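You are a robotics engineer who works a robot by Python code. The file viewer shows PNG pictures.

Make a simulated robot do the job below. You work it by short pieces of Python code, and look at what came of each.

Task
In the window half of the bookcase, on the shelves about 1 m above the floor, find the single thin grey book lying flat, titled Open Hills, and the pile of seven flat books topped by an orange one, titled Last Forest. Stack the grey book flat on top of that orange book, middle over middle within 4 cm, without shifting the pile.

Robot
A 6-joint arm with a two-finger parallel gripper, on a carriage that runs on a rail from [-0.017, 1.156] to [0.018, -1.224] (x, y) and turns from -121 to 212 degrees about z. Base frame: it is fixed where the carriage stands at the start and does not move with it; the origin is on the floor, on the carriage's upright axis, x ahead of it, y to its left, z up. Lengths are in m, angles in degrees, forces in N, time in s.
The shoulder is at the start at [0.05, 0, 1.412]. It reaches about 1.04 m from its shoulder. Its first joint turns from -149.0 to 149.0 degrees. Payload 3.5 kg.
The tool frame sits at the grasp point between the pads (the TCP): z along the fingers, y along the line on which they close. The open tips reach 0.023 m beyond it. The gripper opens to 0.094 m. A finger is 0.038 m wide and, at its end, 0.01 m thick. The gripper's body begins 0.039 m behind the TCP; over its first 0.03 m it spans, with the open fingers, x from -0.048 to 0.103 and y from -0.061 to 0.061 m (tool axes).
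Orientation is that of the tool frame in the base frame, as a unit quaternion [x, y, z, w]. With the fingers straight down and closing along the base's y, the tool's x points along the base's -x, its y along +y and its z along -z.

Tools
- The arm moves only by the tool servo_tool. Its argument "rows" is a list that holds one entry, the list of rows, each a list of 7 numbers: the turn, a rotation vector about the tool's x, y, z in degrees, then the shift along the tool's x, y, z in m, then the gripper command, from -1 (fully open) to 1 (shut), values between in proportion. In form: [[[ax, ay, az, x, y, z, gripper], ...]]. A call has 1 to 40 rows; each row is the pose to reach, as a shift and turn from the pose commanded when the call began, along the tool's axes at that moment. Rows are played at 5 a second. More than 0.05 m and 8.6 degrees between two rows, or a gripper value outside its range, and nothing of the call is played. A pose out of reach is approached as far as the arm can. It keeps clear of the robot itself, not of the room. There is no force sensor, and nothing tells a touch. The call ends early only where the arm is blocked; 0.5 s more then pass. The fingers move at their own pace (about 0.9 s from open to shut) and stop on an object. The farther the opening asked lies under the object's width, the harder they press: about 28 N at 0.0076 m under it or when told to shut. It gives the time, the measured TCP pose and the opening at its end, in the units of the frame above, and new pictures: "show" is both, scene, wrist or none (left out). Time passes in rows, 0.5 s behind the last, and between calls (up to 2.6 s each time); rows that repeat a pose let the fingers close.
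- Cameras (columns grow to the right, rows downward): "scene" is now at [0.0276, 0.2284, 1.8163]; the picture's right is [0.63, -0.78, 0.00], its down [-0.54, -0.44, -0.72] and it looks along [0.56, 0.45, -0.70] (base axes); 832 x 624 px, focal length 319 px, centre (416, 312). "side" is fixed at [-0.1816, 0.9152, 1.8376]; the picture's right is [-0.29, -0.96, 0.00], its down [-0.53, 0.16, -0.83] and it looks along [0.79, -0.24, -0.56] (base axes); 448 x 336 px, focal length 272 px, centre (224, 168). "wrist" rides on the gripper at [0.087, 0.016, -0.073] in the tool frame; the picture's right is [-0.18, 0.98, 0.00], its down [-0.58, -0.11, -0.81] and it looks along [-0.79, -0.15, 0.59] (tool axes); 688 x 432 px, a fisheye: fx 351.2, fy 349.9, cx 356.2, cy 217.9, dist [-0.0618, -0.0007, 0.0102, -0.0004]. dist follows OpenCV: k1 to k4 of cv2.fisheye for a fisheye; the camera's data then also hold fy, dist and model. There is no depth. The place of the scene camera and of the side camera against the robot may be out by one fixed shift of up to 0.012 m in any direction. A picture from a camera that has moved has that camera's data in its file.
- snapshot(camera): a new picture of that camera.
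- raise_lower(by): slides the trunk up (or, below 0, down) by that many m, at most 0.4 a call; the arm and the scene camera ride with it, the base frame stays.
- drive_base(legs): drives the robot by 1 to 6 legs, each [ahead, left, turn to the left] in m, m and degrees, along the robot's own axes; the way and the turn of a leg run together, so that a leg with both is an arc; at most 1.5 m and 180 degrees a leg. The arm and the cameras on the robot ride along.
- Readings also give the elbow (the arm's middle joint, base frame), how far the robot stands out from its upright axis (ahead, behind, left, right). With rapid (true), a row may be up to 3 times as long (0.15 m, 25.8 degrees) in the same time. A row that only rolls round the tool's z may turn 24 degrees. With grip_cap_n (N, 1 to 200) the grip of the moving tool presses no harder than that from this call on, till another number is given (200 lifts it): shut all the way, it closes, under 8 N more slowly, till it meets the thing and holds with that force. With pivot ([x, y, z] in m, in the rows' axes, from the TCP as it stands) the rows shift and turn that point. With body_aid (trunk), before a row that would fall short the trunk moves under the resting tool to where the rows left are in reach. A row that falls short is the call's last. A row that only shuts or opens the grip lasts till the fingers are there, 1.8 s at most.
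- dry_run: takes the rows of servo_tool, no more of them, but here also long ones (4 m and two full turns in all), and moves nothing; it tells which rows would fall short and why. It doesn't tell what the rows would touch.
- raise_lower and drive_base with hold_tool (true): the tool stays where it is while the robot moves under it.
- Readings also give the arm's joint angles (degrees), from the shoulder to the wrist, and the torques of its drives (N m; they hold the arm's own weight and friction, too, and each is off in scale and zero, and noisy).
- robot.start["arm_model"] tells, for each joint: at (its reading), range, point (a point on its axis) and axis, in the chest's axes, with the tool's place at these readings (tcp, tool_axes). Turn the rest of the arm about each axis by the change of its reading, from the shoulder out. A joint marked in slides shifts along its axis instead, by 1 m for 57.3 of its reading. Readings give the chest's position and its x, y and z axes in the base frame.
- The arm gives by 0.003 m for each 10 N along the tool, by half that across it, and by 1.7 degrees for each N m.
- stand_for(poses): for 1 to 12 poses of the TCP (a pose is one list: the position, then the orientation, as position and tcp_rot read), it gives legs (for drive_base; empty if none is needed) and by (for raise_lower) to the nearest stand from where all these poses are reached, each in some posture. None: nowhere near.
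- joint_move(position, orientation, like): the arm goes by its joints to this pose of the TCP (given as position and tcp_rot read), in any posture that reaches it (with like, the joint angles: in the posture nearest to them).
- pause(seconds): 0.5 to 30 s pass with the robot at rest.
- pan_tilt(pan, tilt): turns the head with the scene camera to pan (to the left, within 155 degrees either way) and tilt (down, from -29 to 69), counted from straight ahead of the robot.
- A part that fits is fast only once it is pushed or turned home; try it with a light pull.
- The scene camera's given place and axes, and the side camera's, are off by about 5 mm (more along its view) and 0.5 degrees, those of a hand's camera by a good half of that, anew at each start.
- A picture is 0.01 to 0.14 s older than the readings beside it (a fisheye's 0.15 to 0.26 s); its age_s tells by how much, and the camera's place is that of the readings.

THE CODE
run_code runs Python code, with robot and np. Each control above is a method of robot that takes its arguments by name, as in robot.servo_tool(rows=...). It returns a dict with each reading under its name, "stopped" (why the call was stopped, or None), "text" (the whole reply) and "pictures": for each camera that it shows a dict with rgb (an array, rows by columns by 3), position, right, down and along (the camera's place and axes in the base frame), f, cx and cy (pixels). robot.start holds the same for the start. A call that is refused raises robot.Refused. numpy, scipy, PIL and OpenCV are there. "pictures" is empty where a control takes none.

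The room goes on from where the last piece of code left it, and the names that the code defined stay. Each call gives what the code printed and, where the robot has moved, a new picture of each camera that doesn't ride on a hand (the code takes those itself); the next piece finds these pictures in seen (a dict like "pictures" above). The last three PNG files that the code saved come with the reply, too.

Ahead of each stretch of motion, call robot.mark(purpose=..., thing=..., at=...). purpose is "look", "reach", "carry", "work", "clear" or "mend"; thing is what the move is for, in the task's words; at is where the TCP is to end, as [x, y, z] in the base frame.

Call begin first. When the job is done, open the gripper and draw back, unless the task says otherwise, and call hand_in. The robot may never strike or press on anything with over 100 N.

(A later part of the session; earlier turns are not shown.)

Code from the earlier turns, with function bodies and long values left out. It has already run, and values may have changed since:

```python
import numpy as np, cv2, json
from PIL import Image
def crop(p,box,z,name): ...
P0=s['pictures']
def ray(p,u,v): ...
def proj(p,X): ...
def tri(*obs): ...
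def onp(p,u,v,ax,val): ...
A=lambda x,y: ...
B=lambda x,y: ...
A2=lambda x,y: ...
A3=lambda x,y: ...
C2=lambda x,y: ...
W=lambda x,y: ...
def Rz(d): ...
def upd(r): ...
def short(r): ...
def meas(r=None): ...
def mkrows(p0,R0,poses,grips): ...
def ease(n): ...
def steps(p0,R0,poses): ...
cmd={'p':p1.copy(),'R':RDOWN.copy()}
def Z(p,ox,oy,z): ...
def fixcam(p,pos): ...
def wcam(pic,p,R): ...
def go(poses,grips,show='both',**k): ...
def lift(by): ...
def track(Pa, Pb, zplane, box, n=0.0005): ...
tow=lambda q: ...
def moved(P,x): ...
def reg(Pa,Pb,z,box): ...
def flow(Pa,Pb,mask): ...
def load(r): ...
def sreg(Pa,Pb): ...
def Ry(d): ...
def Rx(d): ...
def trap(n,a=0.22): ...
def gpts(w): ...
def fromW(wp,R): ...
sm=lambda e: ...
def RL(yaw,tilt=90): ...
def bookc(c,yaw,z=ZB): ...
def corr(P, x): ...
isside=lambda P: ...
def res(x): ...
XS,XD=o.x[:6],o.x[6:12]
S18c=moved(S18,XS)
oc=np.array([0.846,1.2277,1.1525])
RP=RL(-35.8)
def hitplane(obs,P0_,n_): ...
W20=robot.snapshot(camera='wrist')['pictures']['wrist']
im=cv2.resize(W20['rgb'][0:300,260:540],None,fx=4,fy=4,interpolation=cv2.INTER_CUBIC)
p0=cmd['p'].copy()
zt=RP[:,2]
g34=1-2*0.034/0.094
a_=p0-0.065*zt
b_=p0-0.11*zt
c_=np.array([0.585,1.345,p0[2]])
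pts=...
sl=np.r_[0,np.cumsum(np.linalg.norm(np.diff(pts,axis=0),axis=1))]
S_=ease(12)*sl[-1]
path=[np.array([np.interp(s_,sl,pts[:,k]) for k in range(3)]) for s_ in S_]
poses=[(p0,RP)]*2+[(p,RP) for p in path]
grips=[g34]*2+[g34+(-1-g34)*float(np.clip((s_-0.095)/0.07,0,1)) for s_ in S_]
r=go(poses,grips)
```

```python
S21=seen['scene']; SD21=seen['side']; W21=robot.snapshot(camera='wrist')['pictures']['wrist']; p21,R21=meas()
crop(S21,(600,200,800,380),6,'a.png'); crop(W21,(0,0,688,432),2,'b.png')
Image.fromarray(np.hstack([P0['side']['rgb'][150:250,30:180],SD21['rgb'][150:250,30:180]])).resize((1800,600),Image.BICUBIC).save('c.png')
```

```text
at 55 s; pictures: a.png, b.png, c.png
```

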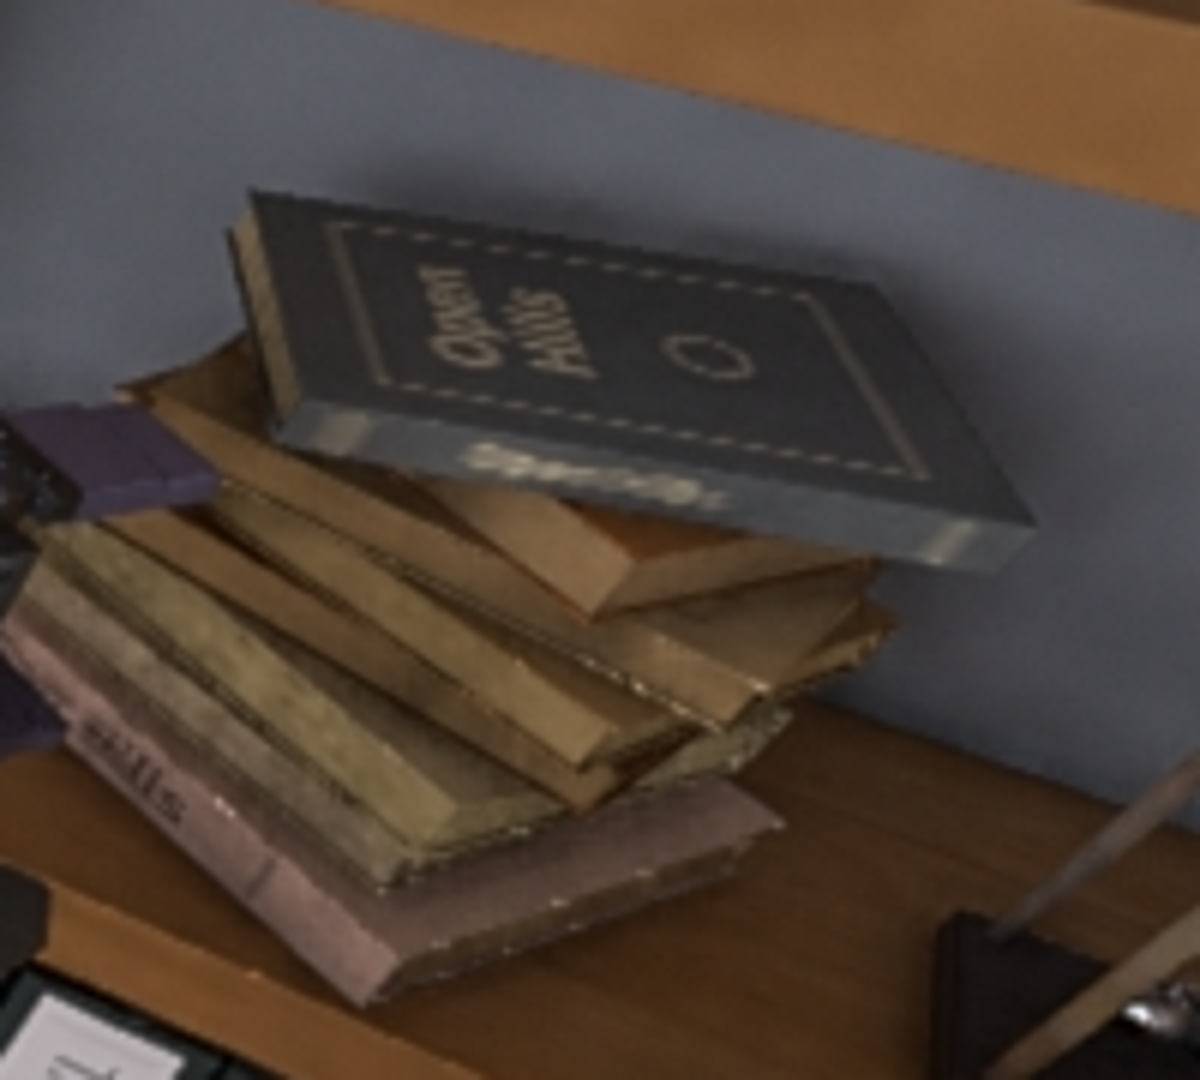

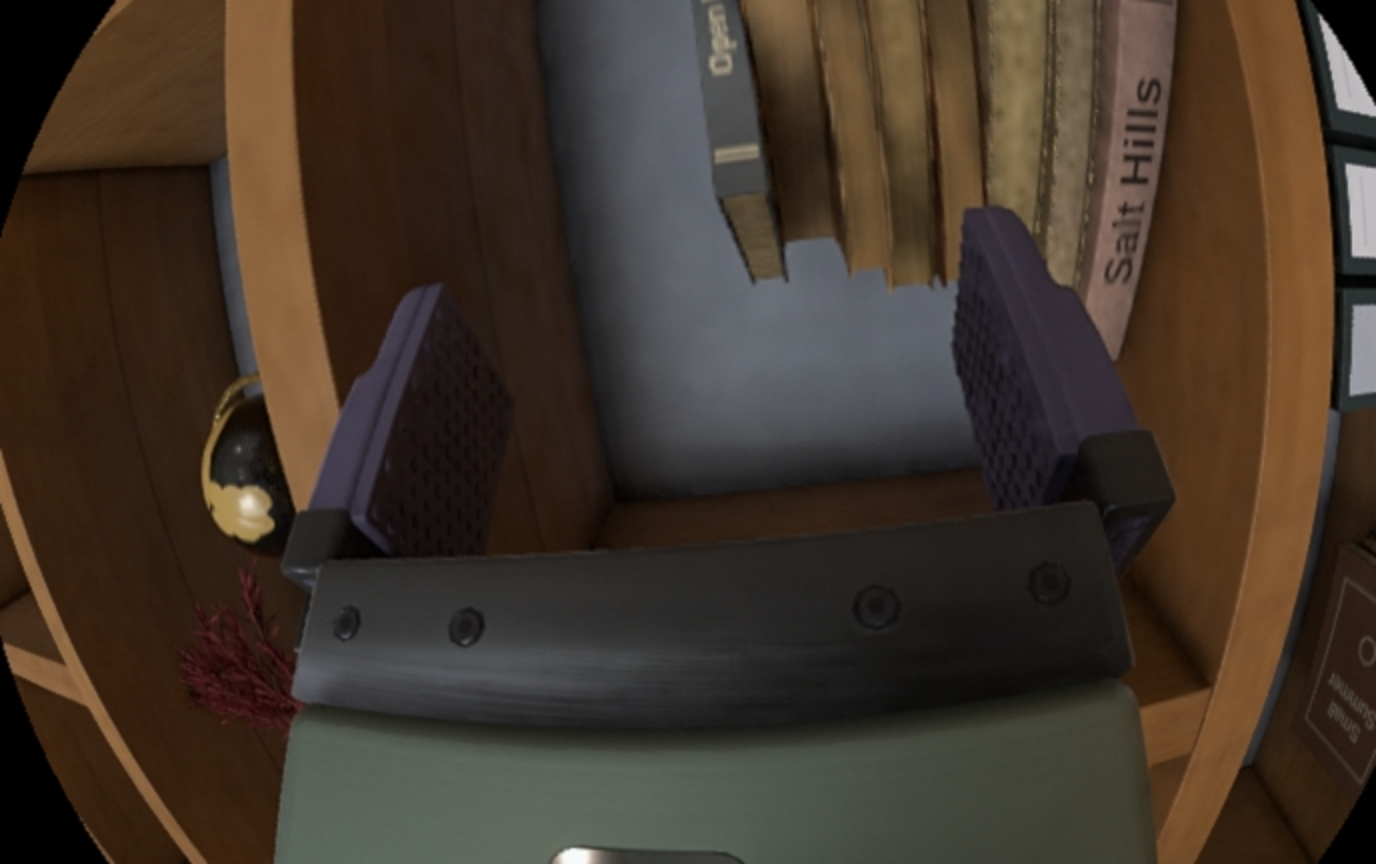

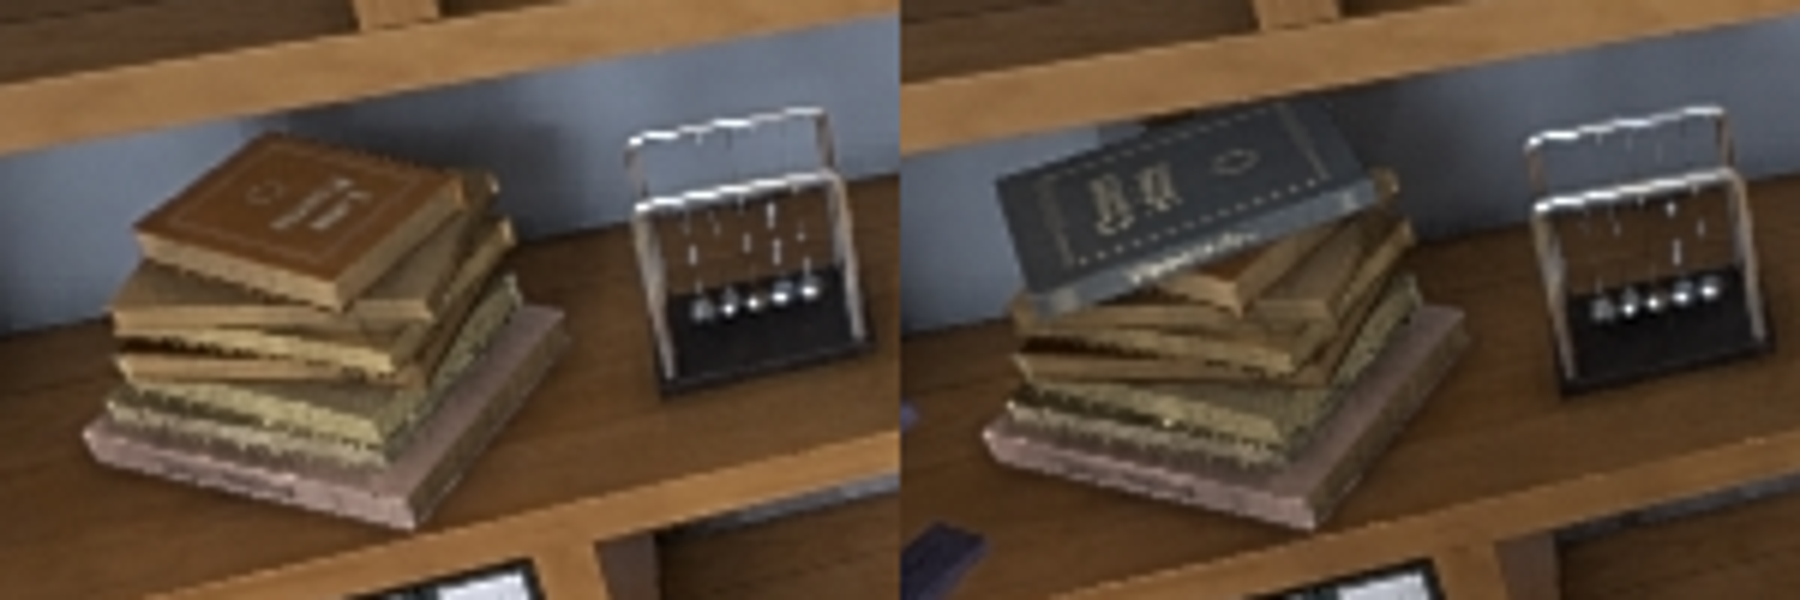

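```python
a21=Z(moved(S21,XS),600,200,6); a18=Z(S18c,570,220,5)
G_=np.array([onp(*a21(*q),2,1.1525+0.021) for q in [(249,189),(875,283),(1038,526),(303,400)]])
O_=np.array([onp(*a18(*q),2,1.1525) for q in [(338,188),(551,149),(877,367),(641,413)]])
print(G_,G_.mean(0),O_.mean(0),'offset',np.linalg.norm((G_.mean(0)-O_.mean(0))[:2]),np.linalg.norm((G_.mean(0)-oc)[:2]))
print('orange front corner before/after',O_[3],onp(*a21(635,560),2,1.1525))
```

```text
[[0.8802 1.3542 1.1735]
 [0.9517 1.1559 1.1735]
 [0.8097 1.1067 1.1735]
 [0.7374 1.3056 1.1735]] [0.84475 1.2306  1.1735 ] [0.8453   1.228525 1.1525  ] offset 0.0021466543736708664 0.0031579265349275256
orange front corner before/after [0.7475 1.1972 1.1525] [0.746  1.198  1.1525]
at 55 s; pictures: none, as the robot has not moved
```

Request:
hand_in()

```text
Handed in.
```

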